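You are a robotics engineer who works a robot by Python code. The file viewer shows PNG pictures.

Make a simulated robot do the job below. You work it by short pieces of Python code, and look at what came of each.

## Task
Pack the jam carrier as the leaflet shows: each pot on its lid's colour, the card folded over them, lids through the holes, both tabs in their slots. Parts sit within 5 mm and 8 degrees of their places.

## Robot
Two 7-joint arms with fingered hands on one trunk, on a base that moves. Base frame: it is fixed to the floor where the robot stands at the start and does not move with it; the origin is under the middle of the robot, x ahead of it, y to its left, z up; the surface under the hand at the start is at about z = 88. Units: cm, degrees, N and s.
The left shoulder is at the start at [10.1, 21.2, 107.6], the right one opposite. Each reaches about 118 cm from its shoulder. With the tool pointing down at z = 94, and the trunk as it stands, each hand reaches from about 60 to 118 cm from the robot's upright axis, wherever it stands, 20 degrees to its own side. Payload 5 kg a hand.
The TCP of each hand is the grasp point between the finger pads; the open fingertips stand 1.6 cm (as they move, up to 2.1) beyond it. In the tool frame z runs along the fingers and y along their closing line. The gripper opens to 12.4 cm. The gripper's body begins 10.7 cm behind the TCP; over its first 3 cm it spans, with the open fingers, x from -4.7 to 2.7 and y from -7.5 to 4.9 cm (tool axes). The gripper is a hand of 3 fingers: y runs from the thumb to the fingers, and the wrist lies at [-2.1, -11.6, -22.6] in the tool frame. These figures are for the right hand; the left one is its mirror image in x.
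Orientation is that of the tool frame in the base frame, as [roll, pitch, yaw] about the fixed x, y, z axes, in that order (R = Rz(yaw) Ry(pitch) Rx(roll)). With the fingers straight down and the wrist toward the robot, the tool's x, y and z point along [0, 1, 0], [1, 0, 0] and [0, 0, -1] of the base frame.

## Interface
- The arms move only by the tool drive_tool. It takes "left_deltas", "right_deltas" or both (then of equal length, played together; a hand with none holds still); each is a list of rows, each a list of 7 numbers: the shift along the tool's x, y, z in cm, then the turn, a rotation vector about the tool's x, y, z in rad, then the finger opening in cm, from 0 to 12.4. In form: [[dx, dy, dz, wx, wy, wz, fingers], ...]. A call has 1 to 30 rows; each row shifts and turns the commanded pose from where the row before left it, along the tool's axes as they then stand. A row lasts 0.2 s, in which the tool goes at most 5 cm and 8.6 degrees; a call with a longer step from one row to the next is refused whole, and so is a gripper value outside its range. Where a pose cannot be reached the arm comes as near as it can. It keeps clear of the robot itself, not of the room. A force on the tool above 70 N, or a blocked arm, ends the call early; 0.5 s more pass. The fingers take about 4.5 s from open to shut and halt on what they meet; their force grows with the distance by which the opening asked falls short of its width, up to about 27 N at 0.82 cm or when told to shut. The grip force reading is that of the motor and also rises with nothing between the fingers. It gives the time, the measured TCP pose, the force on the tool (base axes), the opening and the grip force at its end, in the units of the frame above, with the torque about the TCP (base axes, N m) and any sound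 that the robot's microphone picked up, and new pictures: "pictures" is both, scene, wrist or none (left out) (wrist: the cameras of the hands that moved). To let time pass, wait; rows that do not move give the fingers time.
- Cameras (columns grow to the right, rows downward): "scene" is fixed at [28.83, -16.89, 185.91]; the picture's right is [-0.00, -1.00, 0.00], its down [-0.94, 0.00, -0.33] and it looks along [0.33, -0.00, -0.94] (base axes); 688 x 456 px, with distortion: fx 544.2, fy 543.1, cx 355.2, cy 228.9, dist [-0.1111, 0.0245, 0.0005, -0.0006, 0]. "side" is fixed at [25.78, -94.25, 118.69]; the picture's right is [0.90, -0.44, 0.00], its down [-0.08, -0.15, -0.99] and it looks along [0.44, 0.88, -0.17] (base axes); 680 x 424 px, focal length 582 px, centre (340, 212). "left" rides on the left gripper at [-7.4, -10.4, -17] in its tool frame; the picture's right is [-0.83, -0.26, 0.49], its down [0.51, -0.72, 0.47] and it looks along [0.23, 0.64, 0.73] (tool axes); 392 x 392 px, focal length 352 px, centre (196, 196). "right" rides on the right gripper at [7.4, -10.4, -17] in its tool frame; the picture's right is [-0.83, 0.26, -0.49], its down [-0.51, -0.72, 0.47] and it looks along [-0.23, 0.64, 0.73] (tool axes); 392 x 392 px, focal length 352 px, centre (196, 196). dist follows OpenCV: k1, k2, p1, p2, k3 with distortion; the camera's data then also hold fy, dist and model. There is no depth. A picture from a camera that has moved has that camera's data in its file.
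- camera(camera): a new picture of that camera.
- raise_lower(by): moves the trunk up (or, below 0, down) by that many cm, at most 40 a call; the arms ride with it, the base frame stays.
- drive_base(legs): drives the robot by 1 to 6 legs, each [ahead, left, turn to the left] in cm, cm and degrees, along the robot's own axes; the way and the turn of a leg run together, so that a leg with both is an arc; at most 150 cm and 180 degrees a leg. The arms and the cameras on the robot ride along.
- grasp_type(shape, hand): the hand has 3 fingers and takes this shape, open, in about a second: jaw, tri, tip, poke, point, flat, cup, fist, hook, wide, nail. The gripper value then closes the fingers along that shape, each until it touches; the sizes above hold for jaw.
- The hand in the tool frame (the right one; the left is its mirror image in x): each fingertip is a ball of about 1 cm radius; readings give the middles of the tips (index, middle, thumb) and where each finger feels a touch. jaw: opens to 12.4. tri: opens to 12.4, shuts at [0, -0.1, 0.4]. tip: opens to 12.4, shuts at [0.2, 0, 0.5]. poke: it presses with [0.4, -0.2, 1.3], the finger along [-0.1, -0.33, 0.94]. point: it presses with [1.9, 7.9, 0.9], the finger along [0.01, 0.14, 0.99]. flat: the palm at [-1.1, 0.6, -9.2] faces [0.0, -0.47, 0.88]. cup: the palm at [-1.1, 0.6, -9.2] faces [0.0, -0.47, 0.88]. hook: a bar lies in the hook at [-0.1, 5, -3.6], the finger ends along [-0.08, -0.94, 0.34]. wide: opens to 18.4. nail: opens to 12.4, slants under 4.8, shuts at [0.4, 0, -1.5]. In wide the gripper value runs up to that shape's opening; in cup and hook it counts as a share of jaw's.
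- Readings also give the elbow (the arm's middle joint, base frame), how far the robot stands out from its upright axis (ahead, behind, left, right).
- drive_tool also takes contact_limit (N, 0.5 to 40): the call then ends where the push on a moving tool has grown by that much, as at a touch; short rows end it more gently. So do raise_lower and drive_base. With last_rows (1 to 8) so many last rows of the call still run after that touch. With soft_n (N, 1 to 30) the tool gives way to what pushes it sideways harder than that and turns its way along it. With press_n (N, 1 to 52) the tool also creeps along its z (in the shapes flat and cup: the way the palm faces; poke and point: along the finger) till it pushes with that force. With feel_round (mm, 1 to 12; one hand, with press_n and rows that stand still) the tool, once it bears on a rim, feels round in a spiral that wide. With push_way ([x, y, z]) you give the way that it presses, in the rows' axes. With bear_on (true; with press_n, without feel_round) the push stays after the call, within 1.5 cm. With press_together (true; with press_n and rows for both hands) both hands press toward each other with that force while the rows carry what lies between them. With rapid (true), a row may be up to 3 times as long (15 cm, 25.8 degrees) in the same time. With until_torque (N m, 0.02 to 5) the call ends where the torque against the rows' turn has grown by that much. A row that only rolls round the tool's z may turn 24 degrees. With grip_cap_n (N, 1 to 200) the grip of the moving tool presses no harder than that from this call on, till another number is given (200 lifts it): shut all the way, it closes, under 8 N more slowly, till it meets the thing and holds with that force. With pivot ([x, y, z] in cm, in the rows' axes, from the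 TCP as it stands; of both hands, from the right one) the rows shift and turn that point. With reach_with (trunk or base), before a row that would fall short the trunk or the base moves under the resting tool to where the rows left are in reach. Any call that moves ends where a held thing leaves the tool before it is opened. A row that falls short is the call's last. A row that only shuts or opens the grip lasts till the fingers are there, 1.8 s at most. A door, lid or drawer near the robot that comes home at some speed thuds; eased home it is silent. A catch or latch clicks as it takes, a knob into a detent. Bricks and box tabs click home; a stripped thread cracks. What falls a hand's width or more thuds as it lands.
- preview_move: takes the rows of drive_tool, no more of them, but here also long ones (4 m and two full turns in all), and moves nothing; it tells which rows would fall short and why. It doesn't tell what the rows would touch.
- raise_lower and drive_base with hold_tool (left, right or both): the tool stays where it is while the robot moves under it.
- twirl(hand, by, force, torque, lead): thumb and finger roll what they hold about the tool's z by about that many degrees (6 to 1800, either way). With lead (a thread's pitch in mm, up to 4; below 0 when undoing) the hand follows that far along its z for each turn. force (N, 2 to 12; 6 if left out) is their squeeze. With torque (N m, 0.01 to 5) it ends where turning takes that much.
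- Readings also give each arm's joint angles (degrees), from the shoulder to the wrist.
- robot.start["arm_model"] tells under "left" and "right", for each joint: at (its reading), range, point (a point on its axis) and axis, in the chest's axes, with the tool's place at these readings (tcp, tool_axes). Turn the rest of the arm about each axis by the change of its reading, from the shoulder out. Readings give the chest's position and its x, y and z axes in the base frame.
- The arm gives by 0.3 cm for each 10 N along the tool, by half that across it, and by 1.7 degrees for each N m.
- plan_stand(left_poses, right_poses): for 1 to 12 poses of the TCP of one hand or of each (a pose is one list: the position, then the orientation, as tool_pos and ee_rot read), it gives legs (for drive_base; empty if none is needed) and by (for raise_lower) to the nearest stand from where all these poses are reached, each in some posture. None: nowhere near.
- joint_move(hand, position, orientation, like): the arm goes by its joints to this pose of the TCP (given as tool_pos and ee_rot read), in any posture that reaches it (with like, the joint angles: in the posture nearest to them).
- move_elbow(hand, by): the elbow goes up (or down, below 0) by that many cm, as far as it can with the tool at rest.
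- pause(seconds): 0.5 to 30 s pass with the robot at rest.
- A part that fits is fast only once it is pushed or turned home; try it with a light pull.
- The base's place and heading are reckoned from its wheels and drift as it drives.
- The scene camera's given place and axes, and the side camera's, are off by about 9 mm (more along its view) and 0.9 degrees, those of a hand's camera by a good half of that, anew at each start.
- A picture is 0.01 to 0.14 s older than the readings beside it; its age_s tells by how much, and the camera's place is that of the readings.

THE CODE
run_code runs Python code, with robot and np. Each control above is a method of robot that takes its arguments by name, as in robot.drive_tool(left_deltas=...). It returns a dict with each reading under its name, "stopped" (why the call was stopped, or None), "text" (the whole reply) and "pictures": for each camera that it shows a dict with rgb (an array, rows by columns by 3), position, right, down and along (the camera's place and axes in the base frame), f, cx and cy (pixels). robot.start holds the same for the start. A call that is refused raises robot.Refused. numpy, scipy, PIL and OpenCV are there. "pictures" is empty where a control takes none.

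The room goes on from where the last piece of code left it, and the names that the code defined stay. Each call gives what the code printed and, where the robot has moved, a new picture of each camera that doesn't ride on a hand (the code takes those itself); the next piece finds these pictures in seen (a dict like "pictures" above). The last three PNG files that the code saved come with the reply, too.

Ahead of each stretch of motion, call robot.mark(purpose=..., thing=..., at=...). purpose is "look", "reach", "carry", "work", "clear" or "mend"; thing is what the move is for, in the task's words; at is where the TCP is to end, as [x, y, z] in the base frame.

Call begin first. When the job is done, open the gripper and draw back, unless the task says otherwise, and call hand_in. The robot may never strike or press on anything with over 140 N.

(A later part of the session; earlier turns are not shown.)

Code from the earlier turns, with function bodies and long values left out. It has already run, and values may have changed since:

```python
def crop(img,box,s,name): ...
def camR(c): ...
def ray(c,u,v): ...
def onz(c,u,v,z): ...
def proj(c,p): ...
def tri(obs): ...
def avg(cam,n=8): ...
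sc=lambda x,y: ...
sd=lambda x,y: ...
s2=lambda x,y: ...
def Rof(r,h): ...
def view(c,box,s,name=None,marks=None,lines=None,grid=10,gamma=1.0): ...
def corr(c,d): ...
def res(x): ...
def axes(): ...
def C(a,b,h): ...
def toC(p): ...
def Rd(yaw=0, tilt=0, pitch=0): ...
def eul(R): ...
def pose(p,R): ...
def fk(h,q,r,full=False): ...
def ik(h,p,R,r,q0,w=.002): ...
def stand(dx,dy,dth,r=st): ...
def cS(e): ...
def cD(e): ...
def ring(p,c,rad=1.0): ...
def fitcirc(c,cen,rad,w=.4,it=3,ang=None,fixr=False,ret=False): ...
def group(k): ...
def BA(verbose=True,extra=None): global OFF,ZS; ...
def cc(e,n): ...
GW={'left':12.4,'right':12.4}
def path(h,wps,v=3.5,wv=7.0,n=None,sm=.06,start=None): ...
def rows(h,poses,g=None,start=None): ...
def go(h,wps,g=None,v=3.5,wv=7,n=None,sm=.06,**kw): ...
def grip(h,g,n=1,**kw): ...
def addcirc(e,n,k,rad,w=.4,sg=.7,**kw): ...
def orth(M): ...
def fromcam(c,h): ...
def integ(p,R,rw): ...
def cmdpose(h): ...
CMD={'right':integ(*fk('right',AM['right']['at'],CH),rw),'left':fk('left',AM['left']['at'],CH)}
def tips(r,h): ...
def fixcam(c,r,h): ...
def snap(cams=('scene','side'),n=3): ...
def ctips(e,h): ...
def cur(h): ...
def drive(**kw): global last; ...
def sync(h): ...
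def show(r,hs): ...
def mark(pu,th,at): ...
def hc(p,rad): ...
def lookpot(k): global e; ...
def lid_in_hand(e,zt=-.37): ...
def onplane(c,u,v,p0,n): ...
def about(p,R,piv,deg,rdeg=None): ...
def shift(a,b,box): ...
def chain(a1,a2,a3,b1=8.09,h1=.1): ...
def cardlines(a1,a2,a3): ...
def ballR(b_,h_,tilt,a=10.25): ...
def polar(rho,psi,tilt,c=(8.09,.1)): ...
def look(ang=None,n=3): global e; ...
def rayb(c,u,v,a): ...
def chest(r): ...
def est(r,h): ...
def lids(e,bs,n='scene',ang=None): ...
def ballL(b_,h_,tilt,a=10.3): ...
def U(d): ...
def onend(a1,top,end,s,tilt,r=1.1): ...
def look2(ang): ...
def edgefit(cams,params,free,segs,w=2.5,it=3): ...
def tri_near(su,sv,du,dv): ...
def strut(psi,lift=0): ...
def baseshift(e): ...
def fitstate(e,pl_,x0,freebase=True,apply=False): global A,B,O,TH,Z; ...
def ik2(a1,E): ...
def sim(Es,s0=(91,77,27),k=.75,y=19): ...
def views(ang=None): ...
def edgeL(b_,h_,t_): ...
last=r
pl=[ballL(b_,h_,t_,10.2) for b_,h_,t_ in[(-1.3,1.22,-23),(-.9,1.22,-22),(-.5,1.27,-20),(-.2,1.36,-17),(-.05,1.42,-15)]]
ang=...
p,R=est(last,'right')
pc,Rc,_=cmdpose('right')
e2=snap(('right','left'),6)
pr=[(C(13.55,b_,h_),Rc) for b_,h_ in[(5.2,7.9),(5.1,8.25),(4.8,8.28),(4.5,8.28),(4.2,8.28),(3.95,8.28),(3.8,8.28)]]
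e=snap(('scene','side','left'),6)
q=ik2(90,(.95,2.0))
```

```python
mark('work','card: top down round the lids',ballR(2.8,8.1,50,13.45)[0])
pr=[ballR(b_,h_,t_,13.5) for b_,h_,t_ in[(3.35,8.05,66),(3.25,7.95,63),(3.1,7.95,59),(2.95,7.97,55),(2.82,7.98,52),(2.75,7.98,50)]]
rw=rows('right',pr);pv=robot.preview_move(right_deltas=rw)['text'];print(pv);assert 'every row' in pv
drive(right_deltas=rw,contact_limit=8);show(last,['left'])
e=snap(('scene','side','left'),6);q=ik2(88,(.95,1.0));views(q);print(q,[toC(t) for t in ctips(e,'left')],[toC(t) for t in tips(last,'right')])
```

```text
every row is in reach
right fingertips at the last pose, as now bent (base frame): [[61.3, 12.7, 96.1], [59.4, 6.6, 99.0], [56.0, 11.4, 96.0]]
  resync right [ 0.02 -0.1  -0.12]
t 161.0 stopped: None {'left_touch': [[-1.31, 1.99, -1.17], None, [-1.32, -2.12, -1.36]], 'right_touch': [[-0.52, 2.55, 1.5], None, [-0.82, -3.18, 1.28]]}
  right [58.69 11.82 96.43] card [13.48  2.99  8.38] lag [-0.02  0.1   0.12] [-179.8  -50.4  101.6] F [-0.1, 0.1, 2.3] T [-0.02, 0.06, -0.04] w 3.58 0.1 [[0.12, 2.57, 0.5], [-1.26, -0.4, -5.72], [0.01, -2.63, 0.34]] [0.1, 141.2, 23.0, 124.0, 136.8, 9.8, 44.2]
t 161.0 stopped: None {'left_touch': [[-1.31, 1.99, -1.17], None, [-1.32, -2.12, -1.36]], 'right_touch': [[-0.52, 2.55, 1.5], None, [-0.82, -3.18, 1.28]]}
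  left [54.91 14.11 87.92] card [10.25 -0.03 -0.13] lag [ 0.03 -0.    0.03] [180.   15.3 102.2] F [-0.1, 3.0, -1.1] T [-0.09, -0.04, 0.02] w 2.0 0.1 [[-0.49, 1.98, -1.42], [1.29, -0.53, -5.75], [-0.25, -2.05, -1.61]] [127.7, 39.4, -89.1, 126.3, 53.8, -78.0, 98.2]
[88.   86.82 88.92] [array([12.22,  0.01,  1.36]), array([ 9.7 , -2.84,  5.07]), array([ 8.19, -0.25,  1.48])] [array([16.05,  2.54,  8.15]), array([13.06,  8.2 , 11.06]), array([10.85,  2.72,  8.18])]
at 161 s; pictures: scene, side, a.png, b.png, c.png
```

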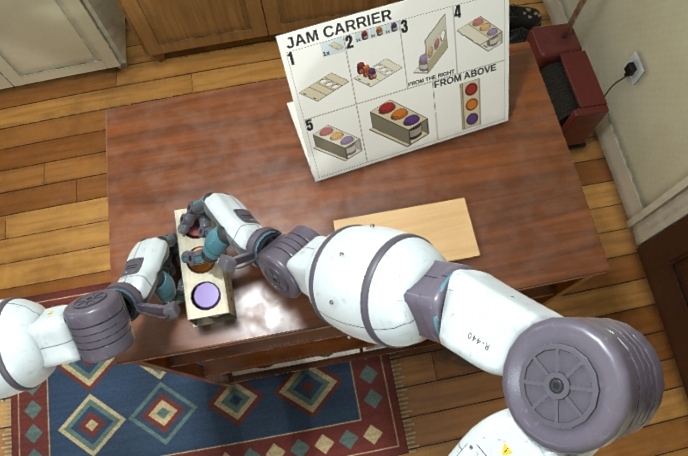

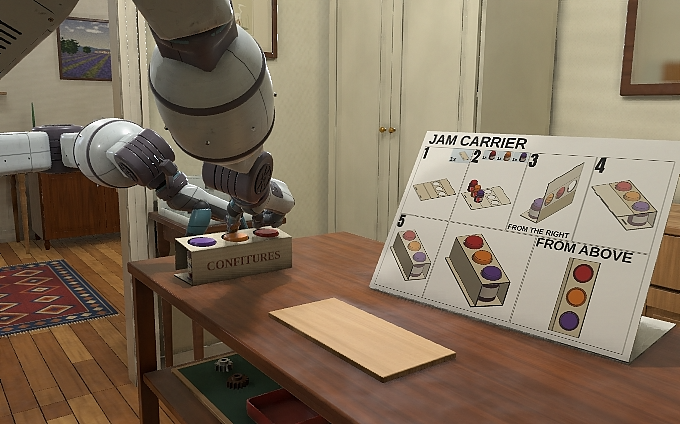

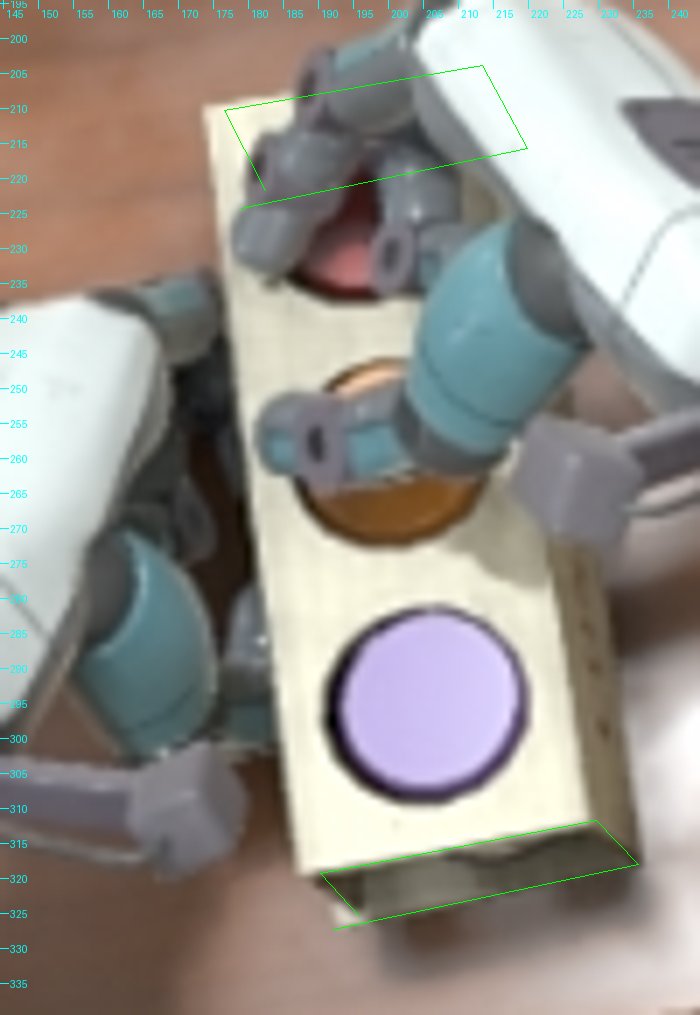

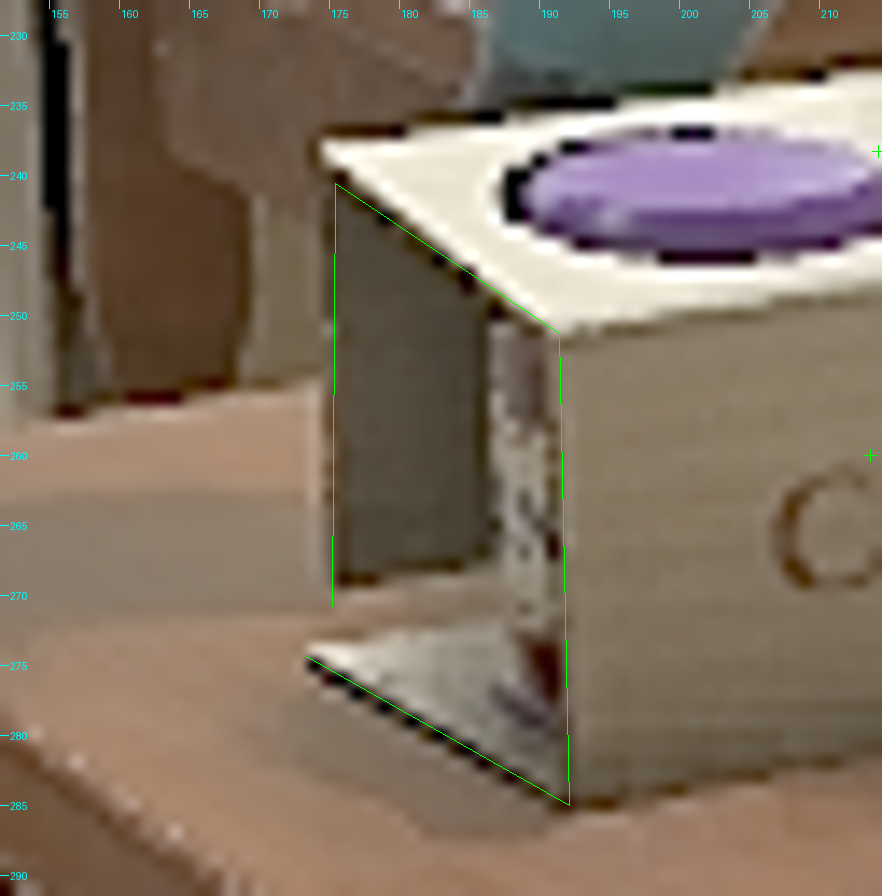

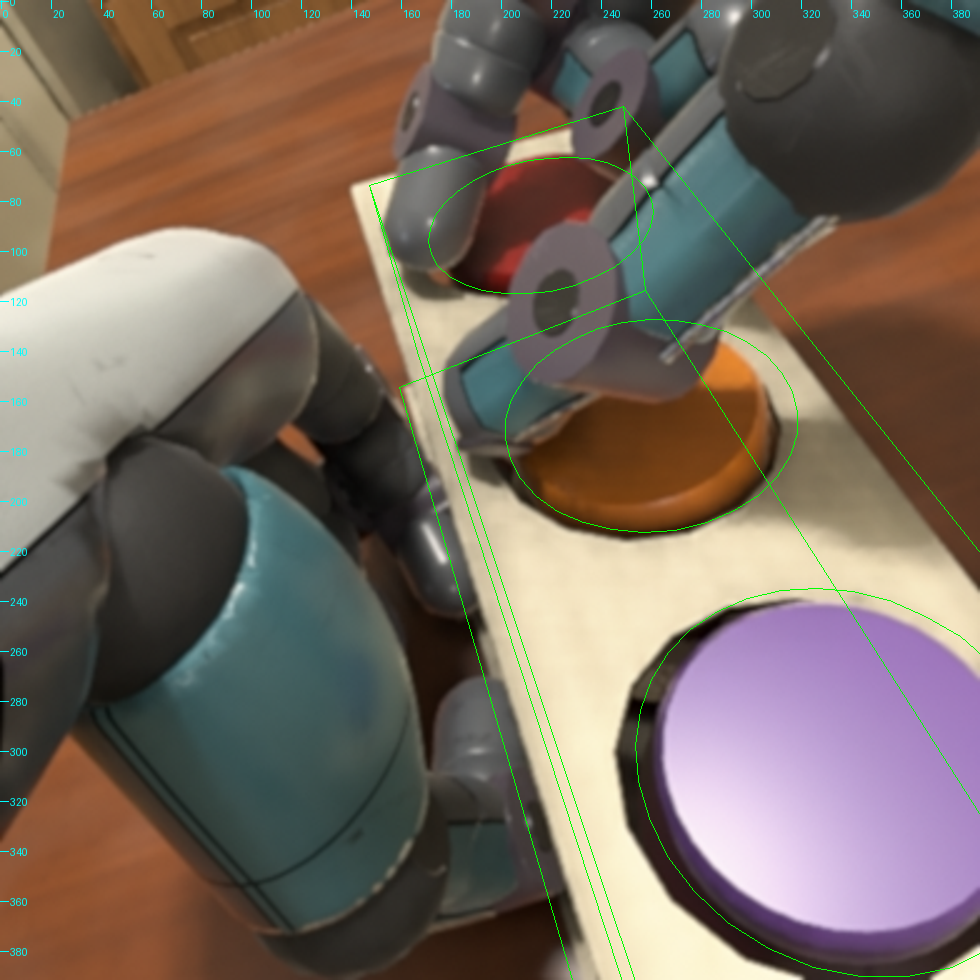

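```python
import inspect
look2((91,81,96))
print(np.array(chain(91,81,96)).round(2))
print([toC(p) for p in tips(last,'left')],[toC(p) for p in tips(last,'right')])
```

```text
[[0.   0.1 ]
 [8.09 0.1 ]
 [7.99 6.11]
 [1.3  7.05]
 [1.1  1.3 ]]
[array([12.23,  0.06,  1.37]), array([ 9.7 , -2.79,  5.08]), array([ 8.19, -0.2 ,  1.49])] [array([16.05,  2.54,  8.15]), array([13.06,  8.2 , 11.06]), array([10.85,  2.72,  8.18])]
at 161 s; pictures: a.png, b.png, c.png
```

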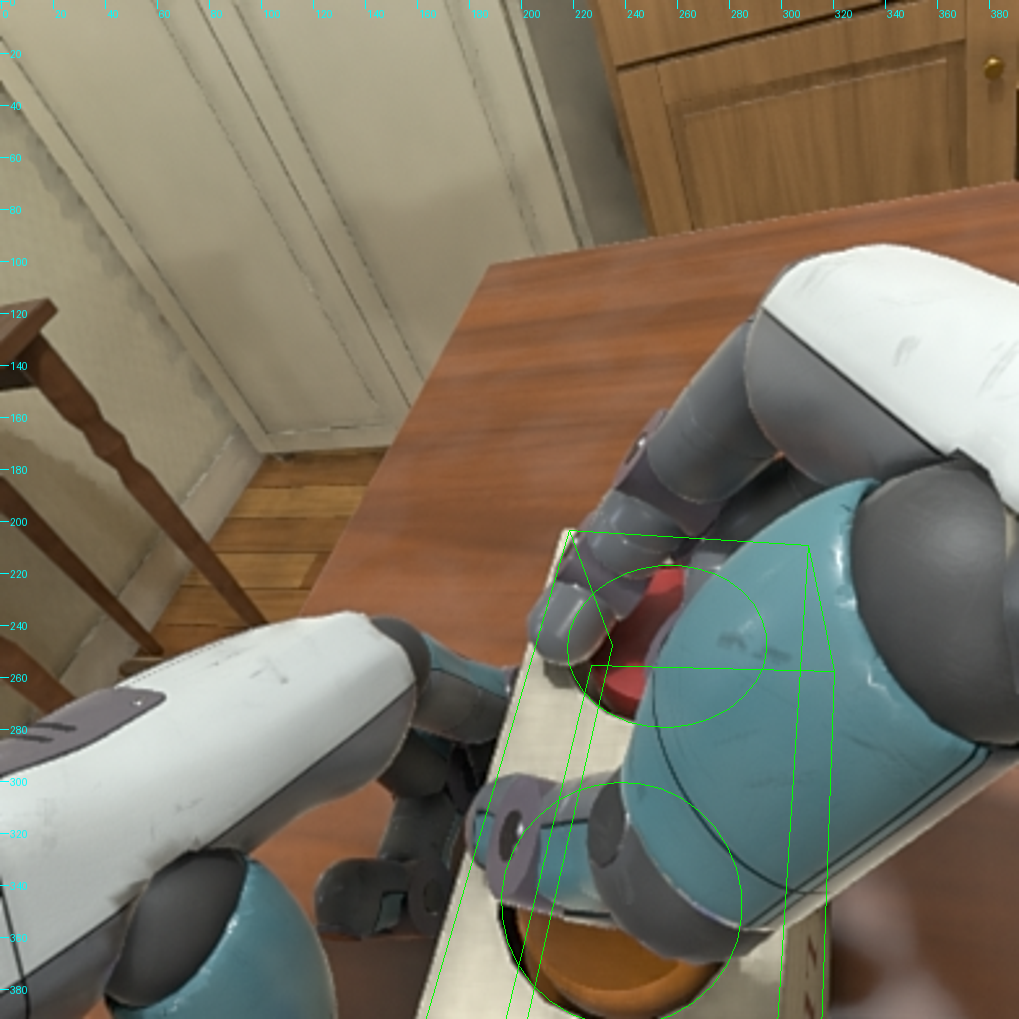

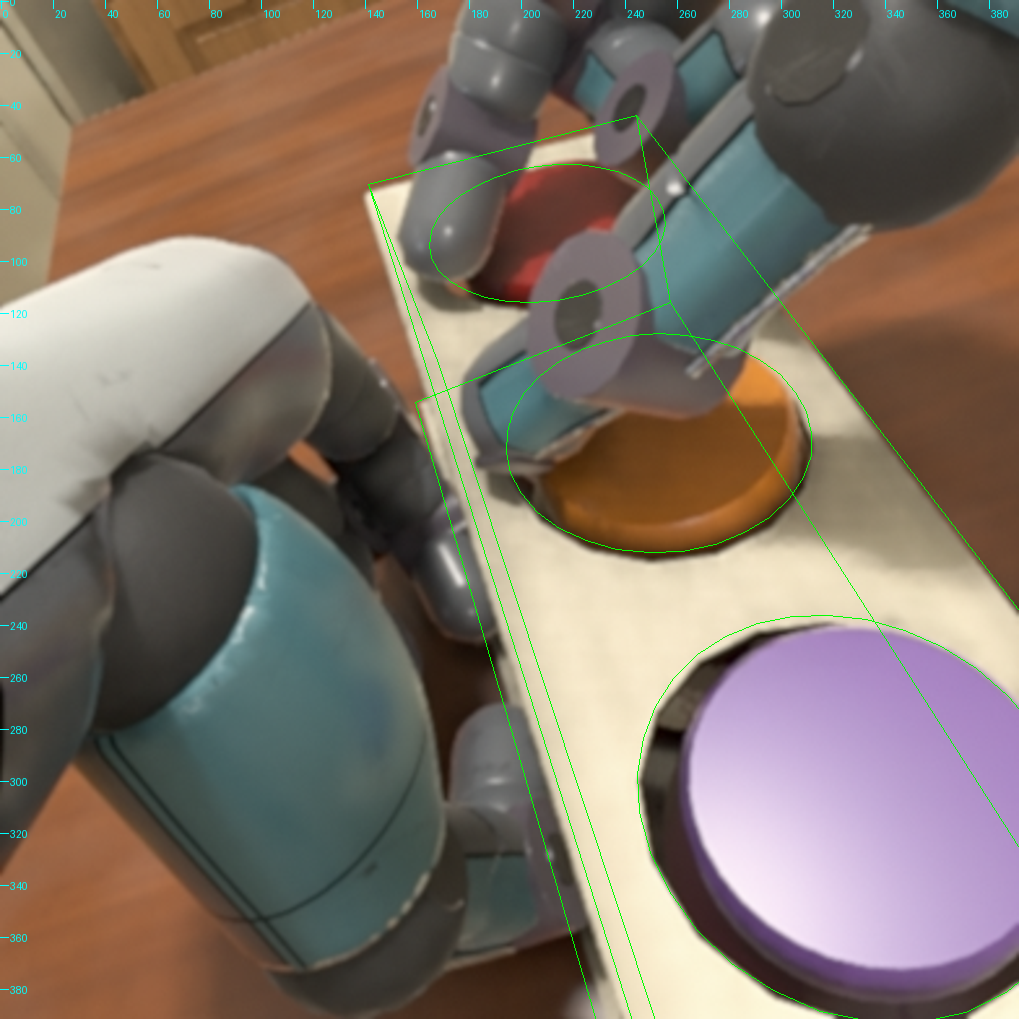

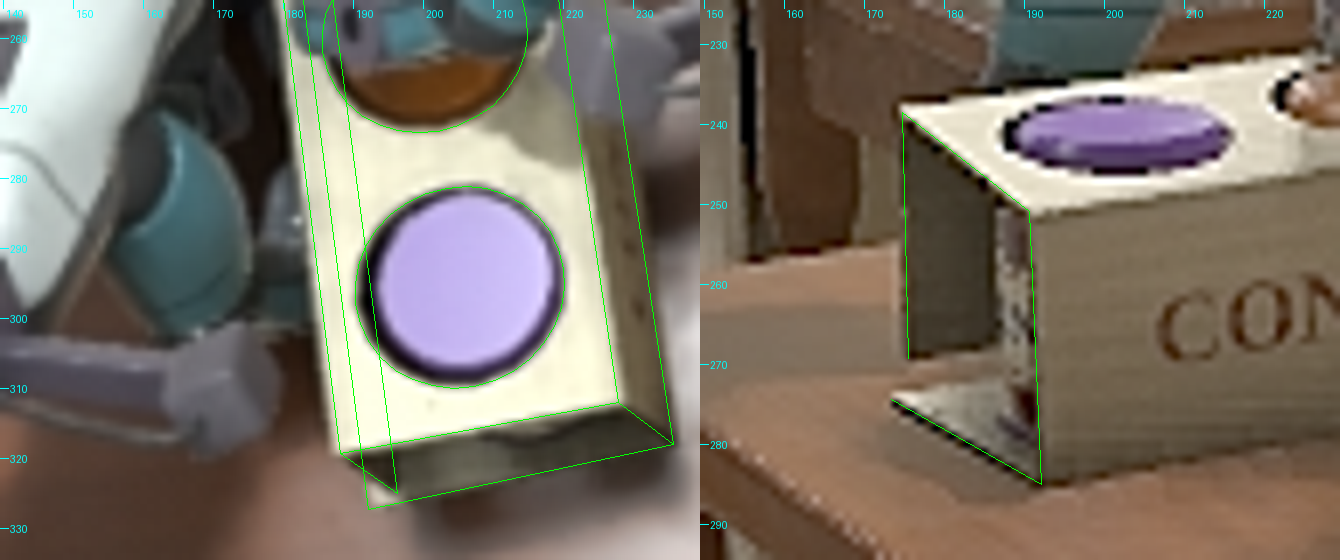

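```python
p,R=est(last,'right')
for t in last['right_touch']:
    if t is not None and not isinstance(t,str): print('touch',toC(p+R@np.array(t)))
pl,Rl=est(last,'left')
for t in last['left_touch']:
    if t is not None and not isinstance(t,str): print('touchL',toC(pl+Rl@np.array(t)))
view(cc(e,'side'),(190,185,290,265),11,'a.png',ctips(e,'right'),None,grid=5,gamma=.7)
view(cc(e,'left'),(140,20,340,230),5,'b.png',ctips(e,'right'),None,grid=10,gamma=.7)
view(cc(e,'scene'),(150,190,250,300),9,'c.png',ctips(e,'right'),None,grid=5,gamma=.7)
for tl in (35,40,45,50):
    for a_ in (13.5,10.25):
        rw=rows('right',path('right',[ballR(2.4,7.3,tl,a_)],n=6),0.5)
        print(tl,a_,robot.preview_move(right_deltas=rw)['text'][:300].replace('\n',' | '))
```

```text
touch [16.02  2.18  7.02]
touch [10.29  2.52  6.94]
touchL [12.24  0.92  1.35]
touchL [8.13 0.89 1.53]
35 13.5 every row is in reach | right fingertips at the last pose, as now bent (base frame): [[61.1, 13.0, 95.3], [59.2, 7.8, 99.6], [56.0, 11.7, 95.4]]
35 10.25 right hand would fall short: row 4, 5 (row 4: joint 2, 5 at its end (1 is at the shoulder); short by 0.4 cm and 2.0 degrees; another posture of the arm reaches the last pose; with reach_with the robot looks for a place from which the rows are in reach) | right fingertips at the last pose, as now bent 
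40 13.5 every row is in reach | right fingertips at the last pose, as now bent (base frame): [[61.1, 13.0, 95.3], [59.3, 7.5, 99.2], [56.0, 11.7, 95.4]]
40 10.25 right hand would fall short: row 6 (row 6: joint 2, 5 at its end (1 is at the shoulder); short by 0.3 cm and 1.0 degrees; another posture of the arm reaches the last pose; with reach_with the robot looks for a place from which the rows are in reach) | right fingertips at the last pose, as now bent (ba
45 13.5 every row is in reach | right fingertips at the last pose, as now bent (base frame): [[61.1, 13.0, 95.3], [59.4, 7.1, 98.7], [56.0, 11.7, 95.4]]
45 10.25 every row is in reach | right fingertips at the last pose, as now bent (base frame): [[57.9, 12.3, 95.3], [56.2, 6.5, 98.7], [52.8, 11.0, 95.4]]
50 13.5 every row is in reach | right fingertips at the last pose, as now bent (base frame): [[61.1, 13.0, 95.3], [59.4, 6.9, 98.2], [56.0, 11.7, 95.4]]
50 10.25 every row is in reach | right fingertips at the last pose, as now bent (base frame): [[57.9, 12.3, 95.3], [56.2, 6.2, 98.2], [52.8, 11.0, 95.4]]
at 161 s; pictures: scene, side, a.png, b.png, c.png
```

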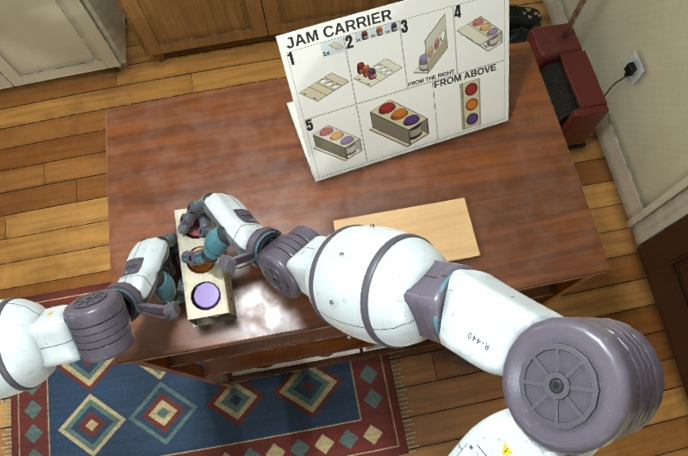

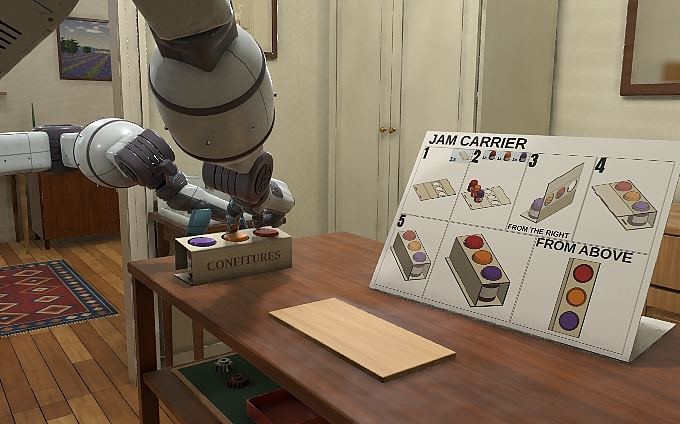

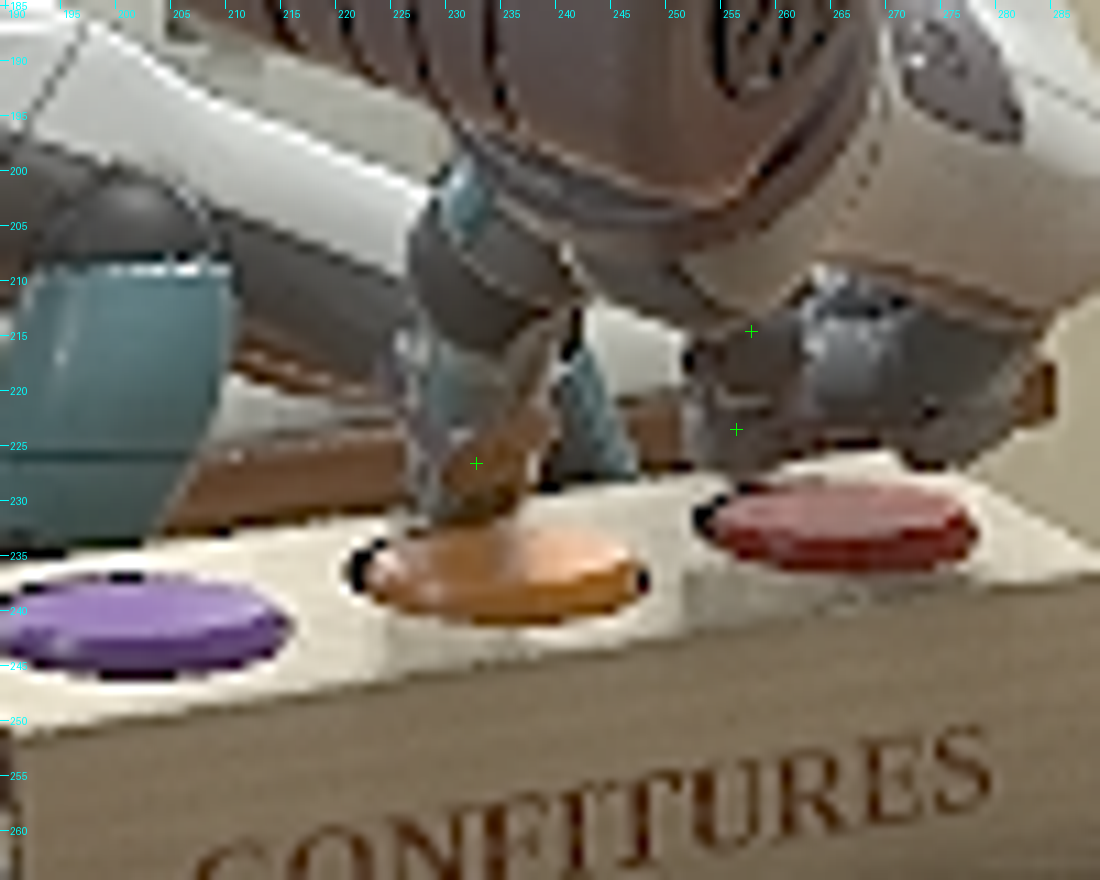

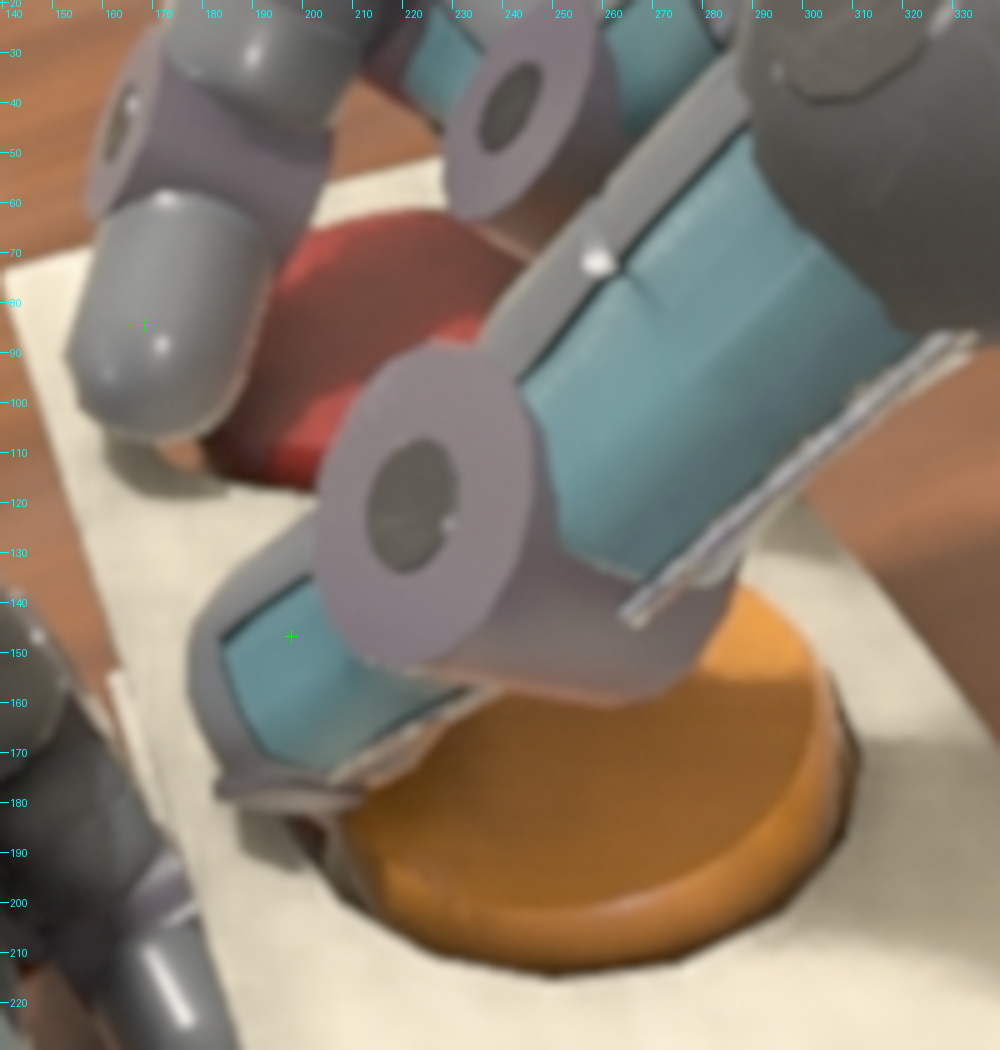

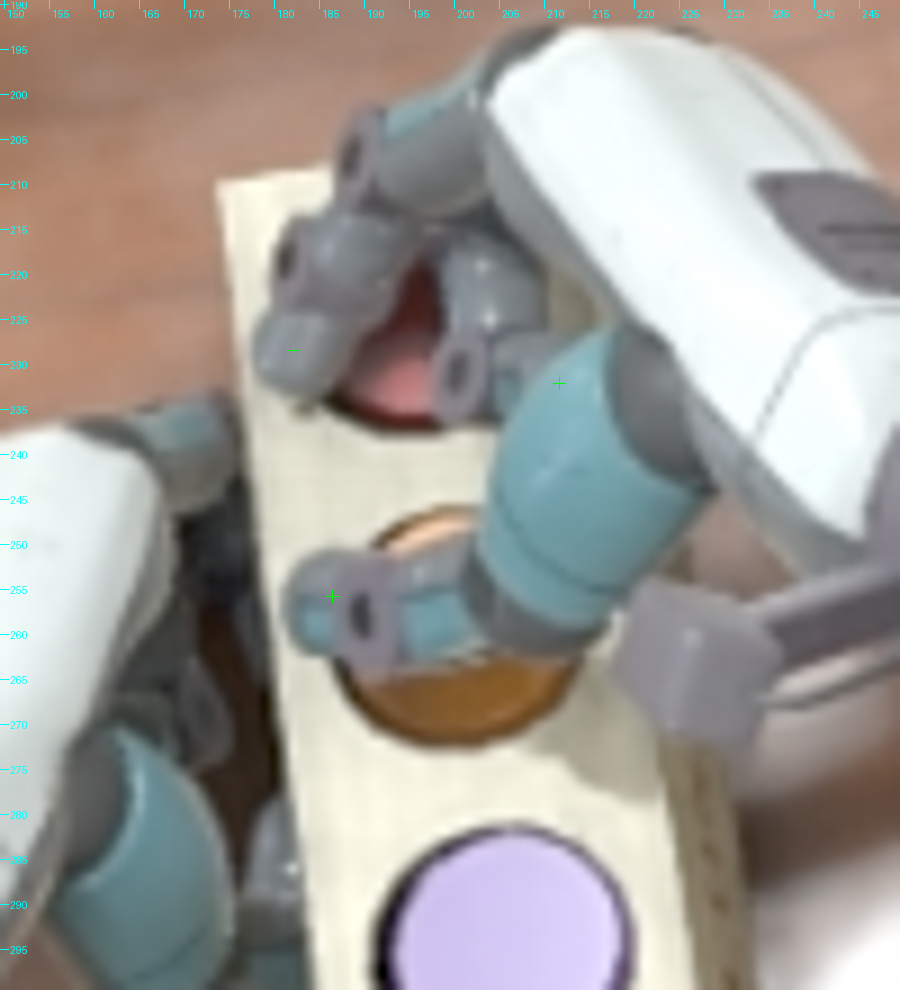

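```python
tg=ballR(2.3,7.93,35,13.8)
mark('work','card top, tabs into their slots',ballR(2.3,7.1,35,13.8)[0])
ps=path('right',[ballR(2.5,8.05,44,13.6),tg],n=9)
rw=rows('right',ps,0.6)
print(robot.preview_move(right_deltas=rw)['text'][:200])
r=drive(right_deltas=rw+[[0,0,0,0,0,0,.6]]*2)
show(r,['left'])
def touches(r):
    for h in ('left','right'):
        p,R=est(r,h)
        print(h,'touch',[toC(p+R@np.array(t)) for t in r.get(h+'_touch',[]) or [] if t is not None and not isinstance(t,str)],'tips',[toC(q) for q in tips(r,h)[[0,2]]])
touches(r)
look2((91,81,96))
```

```text
every row is in reach
right fingertips at the last pose, as now bent (base frame): [[61.3, 13.2, 95.9], [59.5, 8.0, 100.2], [56.3, 11.9, 96.1]]
  resync right [ 0.07 -0.51 -0.14]
t 163.2 stopped: None {'left_mean force': [-0.27, 1.74, -0.44], 'left_touch': [[-1.2, 1.99, -1.03], None, None], 'right_mean force': [0.23, 0.12, 2.17], 'right_touch': [None, None, [-0.69, -3.0, 1.08]]}
  right [58.89 11.77 96.44] card [13.66  3.08  8.39] lag [-0.11  0.01  0.26] [179.5 -40.7 103.4] F [-0.4, -0.4, 2.5] T [-0.02, 0.07, -0.01] w 3.24 0.0 [[0.26, 2.58, 0.57], [-1.26, -0.4, -5.72], [0.01, -2.63, 0.34]] [3.9, 147.1, 21.4, 123.5, 159.6, 6.3, 21.0]
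t 163.2 stopped: None {'left_mean force': [-0.27, 1.74, -0.44], 'left_touch': [[-1.2, 1.99, -1.03], None, None], 'right_mean force': [0.23, 0.12, 2.17], 'right_touch': [None, None, [-0.69, -3.0, 1.08]]}
  left [54.88 14.1  87.93] card [10.22 -0.03 -0.12] lag [ 0.01 -0.01  0.04] [180.   15.3 102.2] F [-0.7, 1.7, -0.7] T [-0.02, 0.01, 0.03] w 1.99 0.0 [[-0.49, 1.98, -1.42], [1.29, -0.53, -5.75], [-0.31, -2.12, -1.6]] [127.7, 39.4, -89.1, 126.4, 53.8, -78.0, 98.2]
left touch [array([12.21,  0.85,  1.19])] tips [array([12.2 ,  0.07,  1.38]), array([ 8.1 , -0.14,  1.51])]
right touch [array([10.66,  2.96,  7.1 ])] tips [array([16.23,  2.47,  8.14]), array([11.02,  2.9 ,  8.12])]
at 165 s; pictures: scene, side, a.png, b.png, c.png
```

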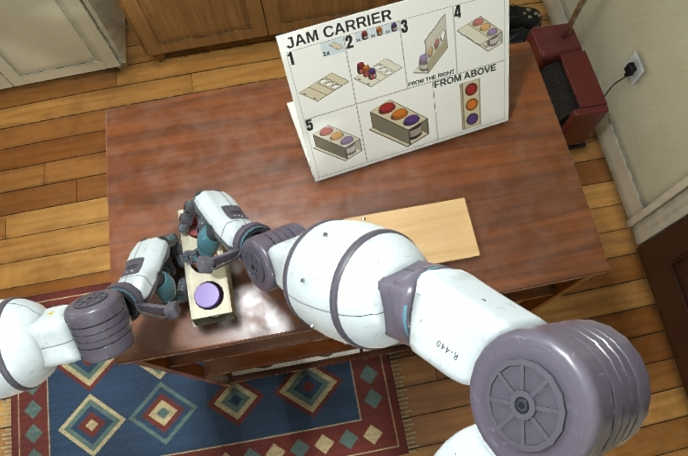

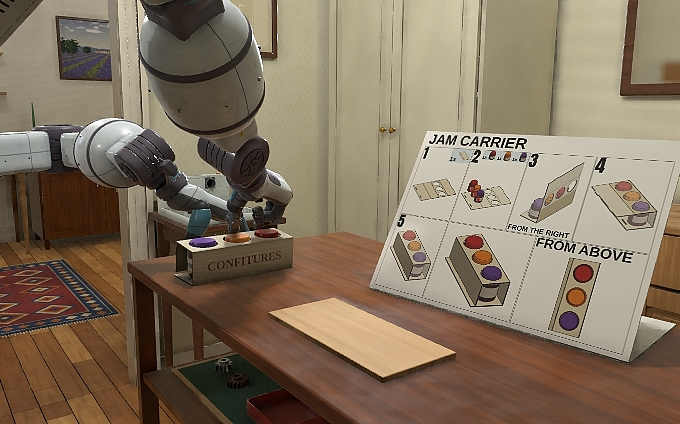

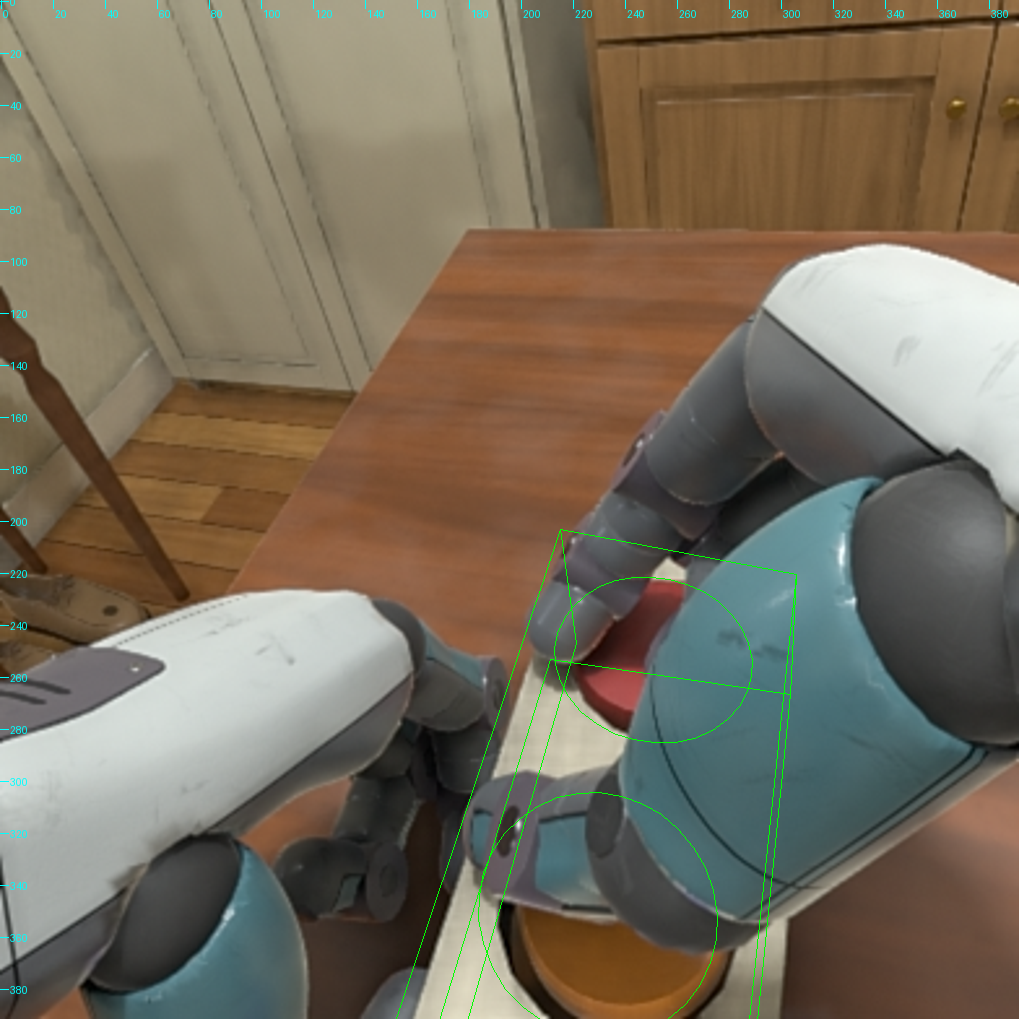

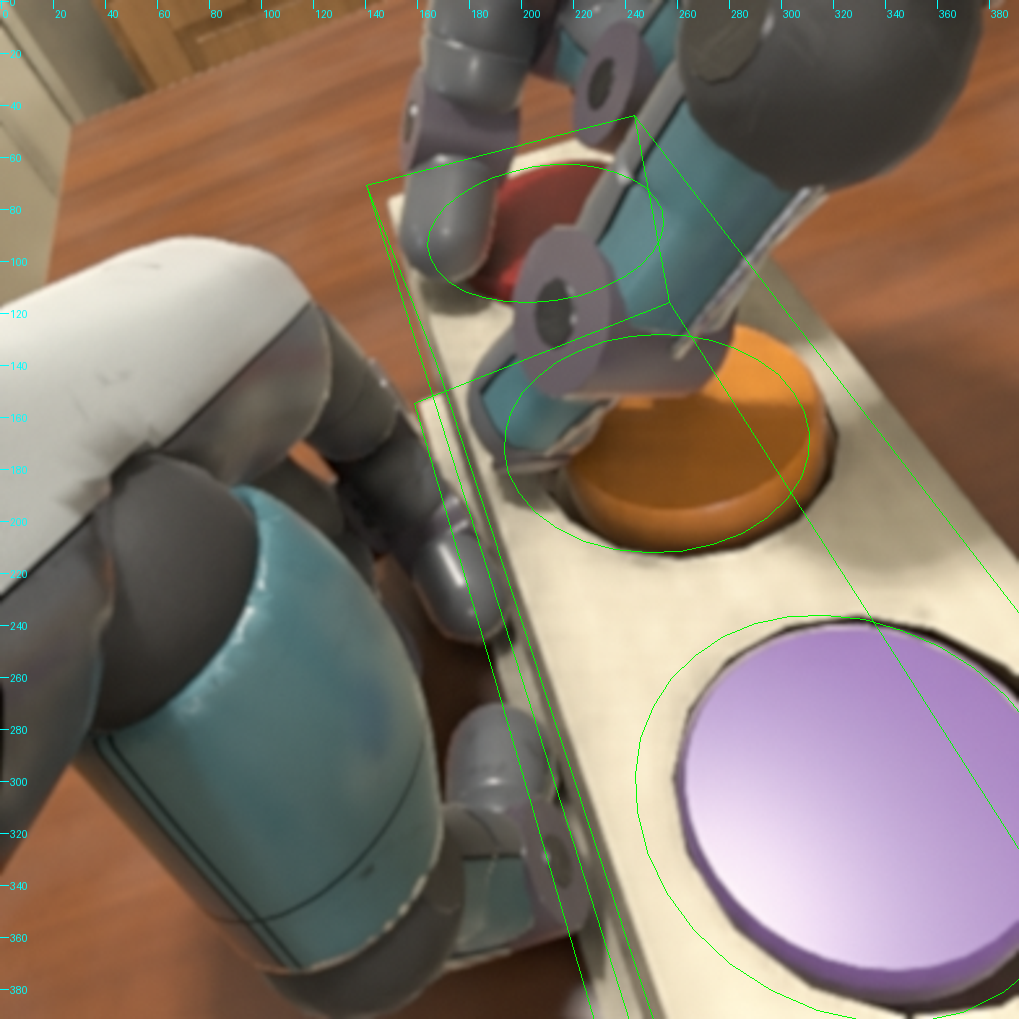

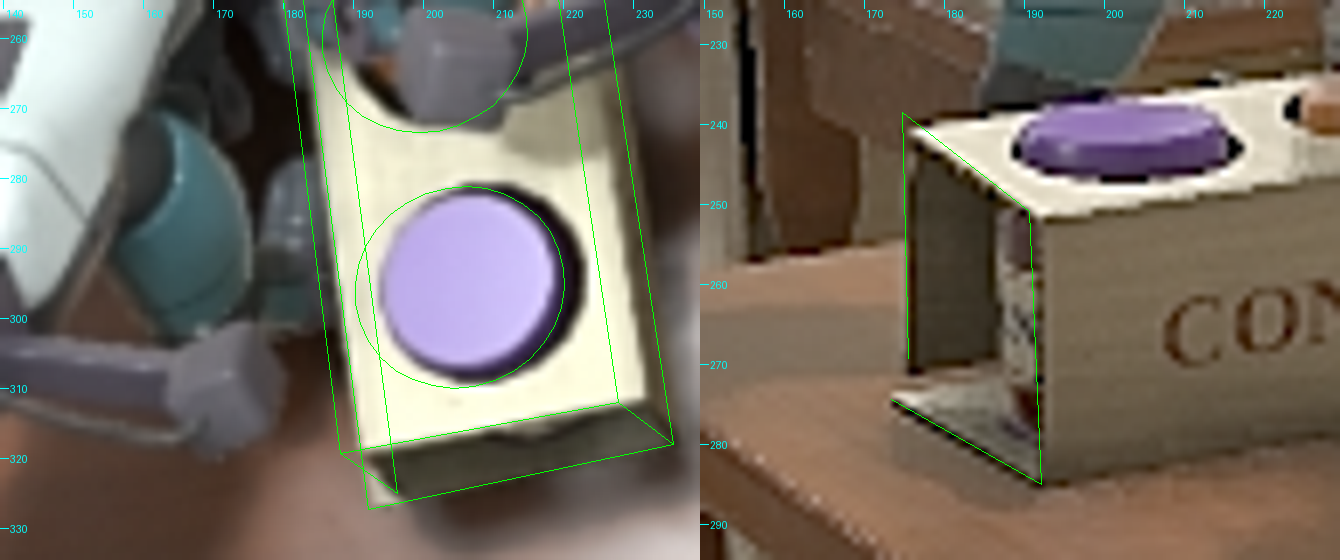

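```python
print(r['text'])
views((87,88,91))
print(np.array(chain(87,88,91)).round(2))
print(toC(CMD['right'][0]),eul(CMD['right'][1]),GW)
```

```text
clock: 163.2
left_tool_pos: [54.92, 14.17, 87.91]
left_ee_rot: [-180.0, 15.3, 102.2]
left_force: [-0.7, 1.7, -0.7]
left_mean force: [-0.27, 1.74, -0.44]
left_torque: [-0.02, 0.01, 0.03]
left_width: 1.99
left_grasp_force: 0.0
left_shape: nail
left_fingertips: [[-0.49, 1.98, -1.42], [1.29, -0.53, -5.75], [-0.31, -2.12, -1.6]]
left_touch: [[-1.2, 1.99, -1.03], -, -]
left_joint angles: [127.7, 39.4, -89.1, 126.4, 53.8, -78.0, 98.2]
left_elbow: [28.46, 61.96, 108.43]
right_tool_pos: [58.94, 11.77, 96.44]
right_ee_rot: [179.5, -40.7, 103.4]
right_force: [-0.4, -0.4, 2.5]
right_mean force: [0.23, 0.12, 2.17]
right_torque: [-0.02, 0.07, -0.01]
right_width: 3.24
right_grasp_force: 0.0
right_shape: tip
right_fingertips: [[0.26, 2.58, 0.57], [-1.26, -0.4, -5.72], [0.01, -2.63, 0.34]]
right_touch: [-, -, [-0.69, -3.0, 1.08]]
right_joint angles: [3.9, 147.1, 21.4, 123.5, 159.6, 6.3, 21.0]
right_elbow: [30.54, -34.32, 140.34]
right joints allow a turn about the tool's z of: [0.0, -230.0]
trunk travel left (down, up): [-26.5, 29.9]
robot x, y, heading: [-11.55, 5.38, 9.9]
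stands out: [76.4, 29.9, 56.3, 55.0]
chest position: [-3.44, 6.67, 108.93]
chest axes: [[0.7904, 0.1383, -0.5968], [-0.1725, 0.985, -0.0002], [0.5879, 0.1031, 0.8024]]
[[0.   0.1 ]
 [8.09 0.1 ]
 [8.4  6.1 ]
 [1.68 6.69]
 [1.28 0.95]]
[13.76  3.11  8.13] [np.float64(180.0), np.float64(-34.999999999999986), np.float64(101.96791032195253)] {'left': 2.0, 'right': 0.6}
at 165 s; pictures: a.png, b.png, c.png
```

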